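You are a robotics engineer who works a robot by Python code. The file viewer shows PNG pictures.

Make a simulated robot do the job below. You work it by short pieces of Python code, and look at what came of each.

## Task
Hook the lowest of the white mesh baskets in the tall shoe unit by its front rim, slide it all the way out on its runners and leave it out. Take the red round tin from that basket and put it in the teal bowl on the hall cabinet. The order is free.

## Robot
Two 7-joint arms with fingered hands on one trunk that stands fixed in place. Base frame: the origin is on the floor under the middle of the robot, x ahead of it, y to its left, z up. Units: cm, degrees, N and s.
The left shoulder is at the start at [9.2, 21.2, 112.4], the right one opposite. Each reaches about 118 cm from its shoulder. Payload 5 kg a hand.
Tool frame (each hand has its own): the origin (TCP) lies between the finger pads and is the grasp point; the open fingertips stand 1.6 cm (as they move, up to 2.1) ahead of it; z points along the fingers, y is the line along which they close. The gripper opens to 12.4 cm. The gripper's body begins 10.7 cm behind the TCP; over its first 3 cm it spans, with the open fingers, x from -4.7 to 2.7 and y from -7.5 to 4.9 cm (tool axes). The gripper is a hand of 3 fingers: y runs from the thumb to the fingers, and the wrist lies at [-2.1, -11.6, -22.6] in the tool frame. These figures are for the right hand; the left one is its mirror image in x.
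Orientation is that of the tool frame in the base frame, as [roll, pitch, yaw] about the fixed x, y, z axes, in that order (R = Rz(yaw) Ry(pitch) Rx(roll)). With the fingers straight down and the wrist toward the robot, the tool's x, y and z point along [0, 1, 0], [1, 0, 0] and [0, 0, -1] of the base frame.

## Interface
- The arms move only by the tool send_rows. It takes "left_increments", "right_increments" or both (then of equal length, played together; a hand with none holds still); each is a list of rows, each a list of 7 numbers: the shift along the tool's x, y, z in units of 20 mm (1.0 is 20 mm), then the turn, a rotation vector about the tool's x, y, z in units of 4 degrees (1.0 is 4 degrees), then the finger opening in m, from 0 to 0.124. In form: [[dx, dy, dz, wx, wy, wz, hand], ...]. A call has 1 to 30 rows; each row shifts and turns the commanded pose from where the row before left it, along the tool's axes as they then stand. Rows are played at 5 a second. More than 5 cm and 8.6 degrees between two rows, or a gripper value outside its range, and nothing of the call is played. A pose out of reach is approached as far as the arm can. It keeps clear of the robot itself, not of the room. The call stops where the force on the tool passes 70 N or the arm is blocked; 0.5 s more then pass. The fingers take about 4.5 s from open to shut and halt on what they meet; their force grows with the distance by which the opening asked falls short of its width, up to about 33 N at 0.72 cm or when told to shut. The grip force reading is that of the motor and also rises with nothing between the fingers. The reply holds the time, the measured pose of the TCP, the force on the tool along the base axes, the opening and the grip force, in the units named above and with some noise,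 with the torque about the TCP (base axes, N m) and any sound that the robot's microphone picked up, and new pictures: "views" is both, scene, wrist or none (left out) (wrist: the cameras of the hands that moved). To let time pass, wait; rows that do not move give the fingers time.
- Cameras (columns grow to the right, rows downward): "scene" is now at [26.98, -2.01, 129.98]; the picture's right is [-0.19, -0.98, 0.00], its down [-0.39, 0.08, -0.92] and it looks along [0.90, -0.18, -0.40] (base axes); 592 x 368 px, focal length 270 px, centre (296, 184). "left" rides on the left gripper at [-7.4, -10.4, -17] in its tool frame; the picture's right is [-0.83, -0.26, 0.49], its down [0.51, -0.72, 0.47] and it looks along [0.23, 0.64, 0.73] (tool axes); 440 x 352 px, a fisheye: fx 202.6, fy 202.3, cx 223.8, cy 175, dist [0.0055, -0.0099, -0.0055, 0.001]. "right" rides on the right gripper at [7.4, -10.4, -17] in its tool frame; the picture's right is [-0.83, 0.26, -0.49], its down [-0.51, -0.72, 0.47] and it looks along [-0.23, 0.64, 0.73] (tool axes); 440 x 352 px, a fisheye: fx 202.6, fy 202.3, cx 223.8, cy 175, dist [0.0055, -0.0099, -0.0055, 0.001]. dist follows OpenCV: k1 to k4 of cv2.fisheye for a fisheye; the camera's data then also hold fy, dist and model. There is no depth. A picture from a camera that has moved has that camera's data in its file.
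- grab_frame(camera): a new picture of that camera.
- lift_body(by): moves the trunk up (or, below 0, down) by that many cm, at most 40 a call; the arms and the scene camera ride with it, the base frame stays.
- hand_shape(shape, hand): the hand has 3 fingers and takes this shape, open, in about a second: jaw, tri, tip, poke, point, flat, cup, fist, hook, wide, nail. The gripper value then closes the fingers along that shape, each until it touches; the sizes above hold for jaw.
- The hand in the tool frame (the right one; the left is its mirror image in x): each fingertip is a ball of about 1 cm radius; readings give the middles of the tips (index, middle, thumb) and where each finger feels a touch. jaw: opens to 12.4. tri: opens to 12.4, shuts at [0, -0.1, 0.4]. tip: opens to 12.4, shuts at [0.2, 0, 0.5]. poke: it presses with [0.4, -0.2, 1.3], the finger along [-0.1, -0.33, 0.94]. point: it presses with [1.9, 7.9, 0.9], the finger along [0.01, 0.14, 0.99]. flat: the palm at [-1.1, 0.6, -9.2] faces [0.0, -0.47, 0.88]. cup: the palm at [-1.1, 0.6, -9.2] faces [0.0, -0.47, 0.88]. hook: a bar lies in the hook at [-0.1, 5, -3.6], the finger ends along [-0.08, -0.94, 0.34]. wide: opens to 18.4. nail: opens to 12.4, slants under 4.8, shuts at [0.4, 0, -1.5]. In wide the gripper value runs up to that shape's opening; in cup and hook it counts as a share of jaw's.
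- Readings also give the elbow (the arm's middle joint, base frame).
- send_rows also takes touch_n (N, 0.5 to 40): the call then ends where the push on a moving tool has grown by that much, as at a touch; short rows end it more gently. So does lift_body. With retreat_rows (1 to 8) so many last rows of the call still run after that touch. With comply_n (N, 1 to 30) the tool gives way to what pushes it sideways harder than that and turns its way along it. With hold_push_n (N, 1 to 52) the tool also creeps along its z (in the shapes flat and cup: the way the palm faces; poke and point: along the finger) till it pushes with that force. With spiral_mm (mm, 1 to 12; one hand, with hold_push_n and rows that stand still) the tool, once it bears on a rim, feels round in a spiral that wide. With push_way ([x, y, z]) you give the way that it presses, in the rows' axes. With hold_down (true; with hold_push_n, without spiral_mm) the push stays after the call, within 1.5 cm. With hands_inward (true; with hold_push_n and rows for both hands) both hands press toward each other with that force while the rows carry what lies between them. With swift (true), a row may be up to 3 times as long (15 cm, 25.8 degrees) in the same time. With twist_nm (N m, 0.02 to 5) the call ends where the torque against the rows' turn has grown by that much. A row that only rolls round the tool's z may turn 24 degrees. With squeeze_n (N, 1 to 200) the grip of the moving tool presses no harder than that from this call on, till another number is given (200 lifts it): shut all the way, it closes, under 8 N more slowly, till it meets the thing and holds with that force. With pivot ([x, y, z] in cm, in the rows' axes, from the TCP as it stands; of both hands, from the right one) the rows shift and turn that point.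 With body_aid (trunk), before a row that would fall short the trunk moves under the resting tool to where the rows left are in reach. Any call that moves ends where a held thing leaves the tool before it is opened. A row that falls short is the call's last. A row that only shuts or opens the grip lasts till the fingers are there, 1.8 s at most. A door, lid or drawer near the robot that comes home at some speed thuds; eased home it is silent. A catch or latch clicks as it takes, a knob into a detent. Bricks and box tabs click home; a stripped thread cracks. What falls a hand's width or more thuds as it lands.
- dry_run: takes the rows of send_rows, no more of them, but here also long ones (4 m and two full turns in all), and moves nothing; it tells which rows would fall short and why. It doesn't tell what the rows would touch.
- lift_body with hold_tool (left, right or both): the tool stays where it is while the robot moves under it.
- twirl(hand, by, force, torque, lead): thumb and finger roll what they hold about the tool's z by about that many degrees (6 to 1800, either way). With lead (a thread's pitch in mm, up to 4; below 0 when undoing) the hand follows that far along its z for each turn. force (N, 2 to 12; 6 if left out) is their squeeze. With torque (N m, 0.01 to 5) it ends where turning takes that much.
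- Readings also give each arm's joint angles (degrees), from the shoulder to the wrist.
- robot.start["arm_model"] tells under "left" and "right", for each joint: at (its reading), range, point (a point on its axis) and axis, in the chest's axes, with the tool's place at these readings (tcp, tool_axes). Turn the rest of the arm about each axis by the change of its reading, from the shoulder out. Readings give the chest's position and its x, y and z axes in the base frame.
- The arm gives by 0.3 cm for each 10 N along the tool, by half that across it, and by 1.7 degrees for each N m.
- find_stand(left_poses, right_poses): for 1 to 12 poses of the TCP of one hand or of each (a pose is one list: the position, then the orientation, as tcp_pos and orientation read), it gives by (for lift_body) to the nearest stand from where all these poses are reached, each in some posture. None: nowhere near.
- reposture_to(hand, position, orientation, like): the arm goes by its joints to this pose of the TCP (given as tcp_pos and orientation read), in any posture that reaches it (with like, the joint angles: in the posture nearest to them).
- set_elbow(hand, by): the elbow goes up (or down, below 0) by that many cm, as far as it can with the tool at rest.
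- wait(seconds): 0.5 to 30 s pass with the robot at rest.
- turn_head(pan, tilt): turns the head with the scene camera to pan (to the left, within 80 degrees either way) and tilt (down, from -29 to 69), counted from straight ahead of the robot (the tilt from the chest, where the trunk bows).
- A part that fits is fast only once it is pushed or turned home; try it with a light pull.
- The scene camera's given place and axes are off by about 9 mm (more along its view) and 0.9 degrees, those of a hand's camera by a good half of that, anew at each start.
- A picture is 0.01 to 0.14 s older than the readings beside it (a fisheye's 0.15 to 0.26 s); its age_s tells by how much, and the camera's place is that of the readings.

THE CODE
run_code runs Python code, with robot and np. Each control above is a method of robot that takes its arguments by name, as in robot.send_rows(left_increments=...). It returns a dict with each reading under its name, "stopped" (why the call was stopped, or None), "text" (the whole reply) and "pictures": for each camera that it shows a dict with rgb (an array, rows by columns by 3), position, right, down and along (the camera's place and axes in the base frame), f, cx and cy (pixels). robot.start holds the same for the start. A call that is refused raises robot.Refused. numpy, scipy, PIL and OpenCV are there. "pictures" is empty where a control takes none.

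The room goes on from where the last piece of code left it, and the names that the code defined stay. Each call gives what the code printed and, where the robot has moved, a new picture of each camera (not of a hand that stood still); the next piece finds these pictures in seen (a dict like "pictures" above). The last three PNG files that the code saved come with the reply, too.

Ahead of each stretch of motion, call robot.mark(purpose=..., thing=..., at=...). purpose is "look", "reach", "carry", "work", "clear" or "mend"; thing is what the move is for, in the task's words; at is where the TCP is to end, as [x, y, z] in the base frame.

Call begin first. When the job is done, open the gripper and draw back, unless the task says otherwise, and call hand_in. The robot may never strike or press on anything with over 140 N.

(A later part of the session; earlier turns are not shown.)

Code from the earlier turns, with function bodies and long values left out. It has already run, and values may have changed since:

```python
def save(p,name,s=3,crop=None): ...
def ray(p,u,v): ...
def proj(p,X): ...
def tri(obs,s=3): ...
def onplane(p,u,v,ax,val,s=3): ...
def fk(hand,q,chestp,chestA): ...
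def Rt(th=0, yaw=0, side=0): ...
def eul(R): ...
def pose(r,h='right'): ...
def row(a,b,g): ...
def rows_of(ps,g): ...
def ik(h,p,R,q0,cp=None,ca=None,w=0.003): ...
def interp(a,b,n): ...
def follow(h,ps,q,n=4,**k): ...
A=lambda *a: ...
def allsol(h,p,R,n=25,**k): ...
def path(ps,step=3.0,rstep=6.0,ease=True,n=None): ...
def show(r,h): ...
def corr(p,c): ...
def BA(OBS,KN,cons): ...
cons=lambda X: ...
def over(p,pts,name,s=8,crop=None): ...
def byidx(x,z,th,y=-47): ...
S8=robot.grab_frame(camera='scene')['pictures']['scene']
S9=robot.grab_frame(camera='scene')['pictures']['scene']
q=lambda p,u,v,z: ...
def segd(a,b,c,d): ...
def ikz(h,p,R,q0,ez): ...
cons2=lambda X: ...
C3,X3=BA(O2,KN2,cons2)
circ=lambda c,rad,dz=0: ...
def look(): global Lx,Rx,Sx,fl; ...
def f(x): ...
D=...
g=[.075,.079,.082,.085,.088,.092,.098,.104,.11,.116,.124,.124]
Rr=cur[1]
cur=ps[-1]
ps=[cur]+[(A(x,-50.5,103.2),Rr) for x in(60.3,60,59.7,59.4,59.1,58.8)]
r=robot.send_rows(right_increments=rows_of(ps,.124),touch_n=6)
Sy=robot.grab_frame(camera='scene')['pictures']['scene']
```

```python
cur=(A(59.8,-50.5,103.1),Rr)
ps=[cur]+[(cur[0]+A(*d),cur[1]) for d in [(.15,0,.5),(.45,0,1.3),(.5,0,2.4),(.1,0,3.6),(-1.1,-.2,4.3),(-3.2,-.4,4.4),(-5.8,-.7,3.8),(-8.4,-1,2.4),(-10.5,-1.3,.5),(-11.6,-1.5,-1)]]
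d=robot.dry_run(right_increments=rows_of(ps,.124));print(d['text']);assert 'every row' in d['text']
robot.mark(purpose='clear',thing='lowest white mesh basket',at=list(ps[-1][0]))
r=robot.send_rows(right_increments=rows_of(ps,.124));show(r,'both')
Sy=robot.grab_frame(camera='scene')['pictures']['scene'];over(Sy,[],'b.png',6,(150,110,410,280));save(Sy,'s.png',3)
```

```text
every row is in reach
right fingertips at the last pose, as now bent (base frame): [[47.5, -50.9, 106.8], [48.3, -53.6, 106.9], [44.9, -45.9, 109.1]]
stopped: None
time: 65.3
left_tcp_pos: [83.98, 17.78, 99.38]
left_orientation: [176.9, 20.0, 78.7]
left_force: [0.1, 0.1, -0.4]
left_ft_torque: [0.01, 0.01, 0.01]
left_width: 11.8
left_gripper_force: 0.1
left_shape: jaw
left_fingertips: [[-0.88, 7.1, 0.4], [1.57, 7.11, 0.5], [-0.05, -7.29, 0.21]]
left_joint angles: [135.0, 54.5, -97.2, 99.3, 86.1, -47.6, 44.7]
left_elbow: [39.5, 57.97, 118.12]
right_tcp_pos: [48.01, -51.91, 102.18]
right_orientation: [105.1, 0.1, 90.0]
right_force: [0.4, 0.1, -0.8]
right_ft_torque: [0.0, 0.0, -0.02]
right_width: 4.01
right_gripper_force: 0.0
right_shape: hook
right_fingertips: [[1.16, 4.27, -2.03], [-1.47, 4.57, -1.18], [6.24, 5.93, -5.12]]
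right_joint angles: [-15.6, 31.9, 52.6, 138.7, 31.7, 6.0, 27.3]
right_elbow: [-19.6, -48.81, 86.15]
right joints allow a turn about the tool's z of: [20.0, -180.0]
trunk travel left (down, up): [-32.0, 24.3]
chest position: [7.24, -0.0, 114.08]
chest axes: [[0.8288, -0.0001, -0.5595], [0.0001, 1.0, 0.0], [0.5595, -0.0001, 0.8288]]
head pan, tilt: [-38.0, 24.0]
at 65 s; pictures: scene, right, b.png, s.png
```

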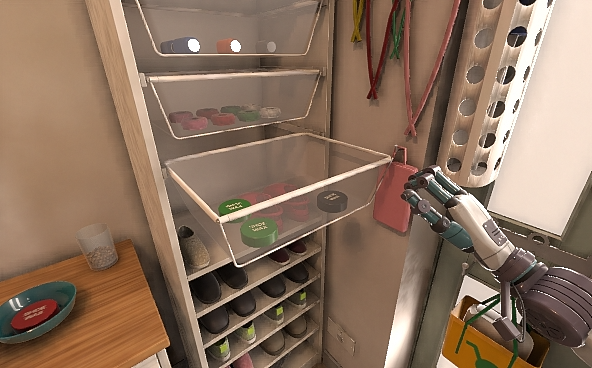

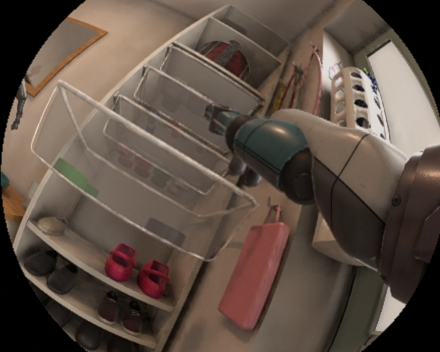

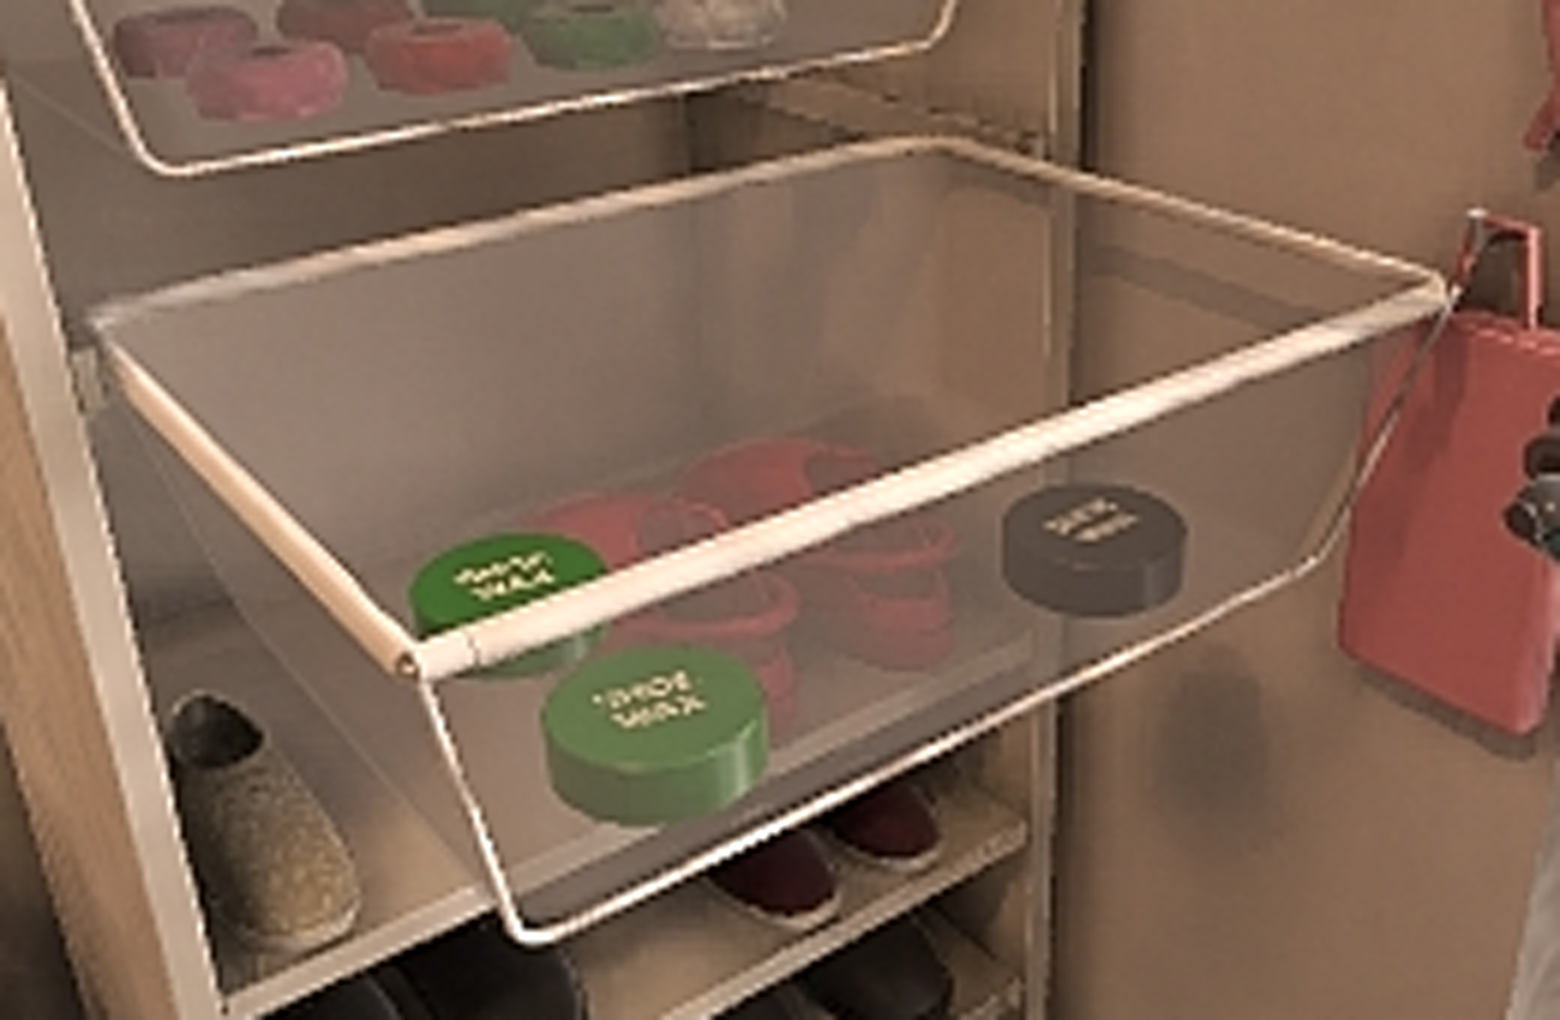

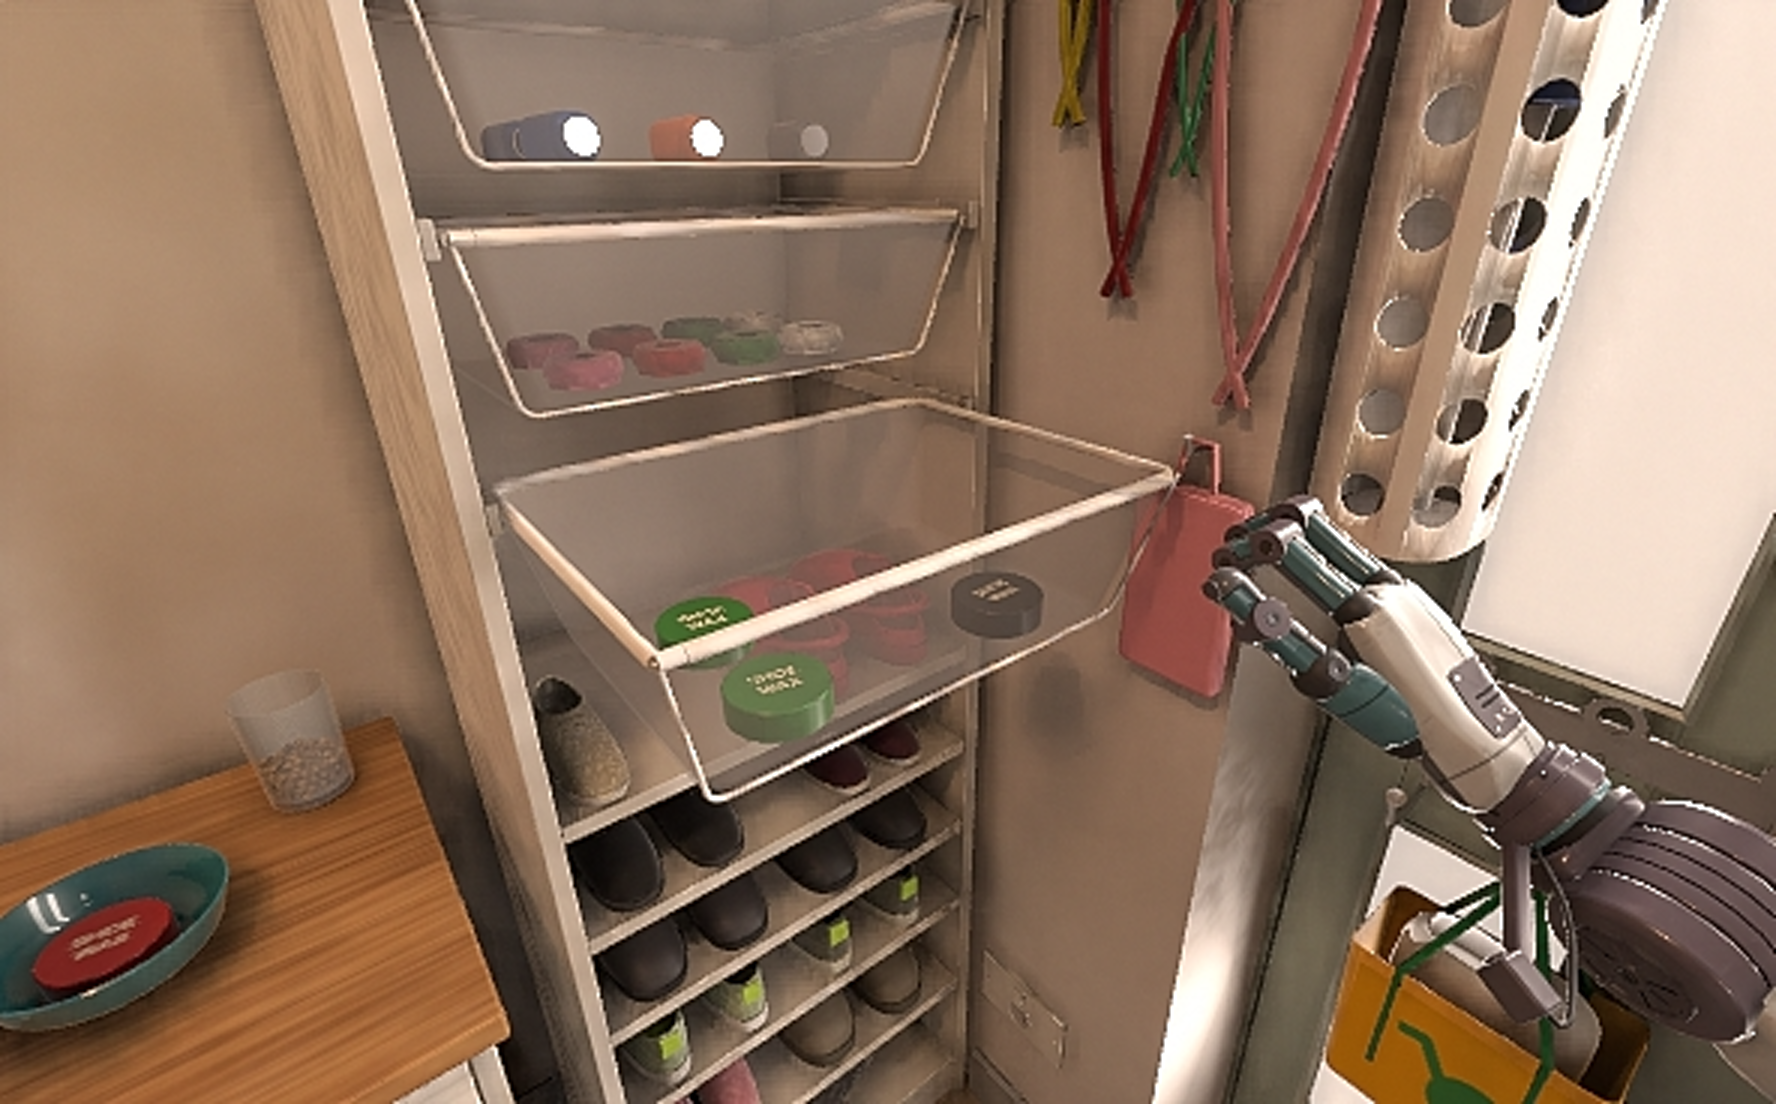

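Request:
hand_in()

```text
Handed in.
```

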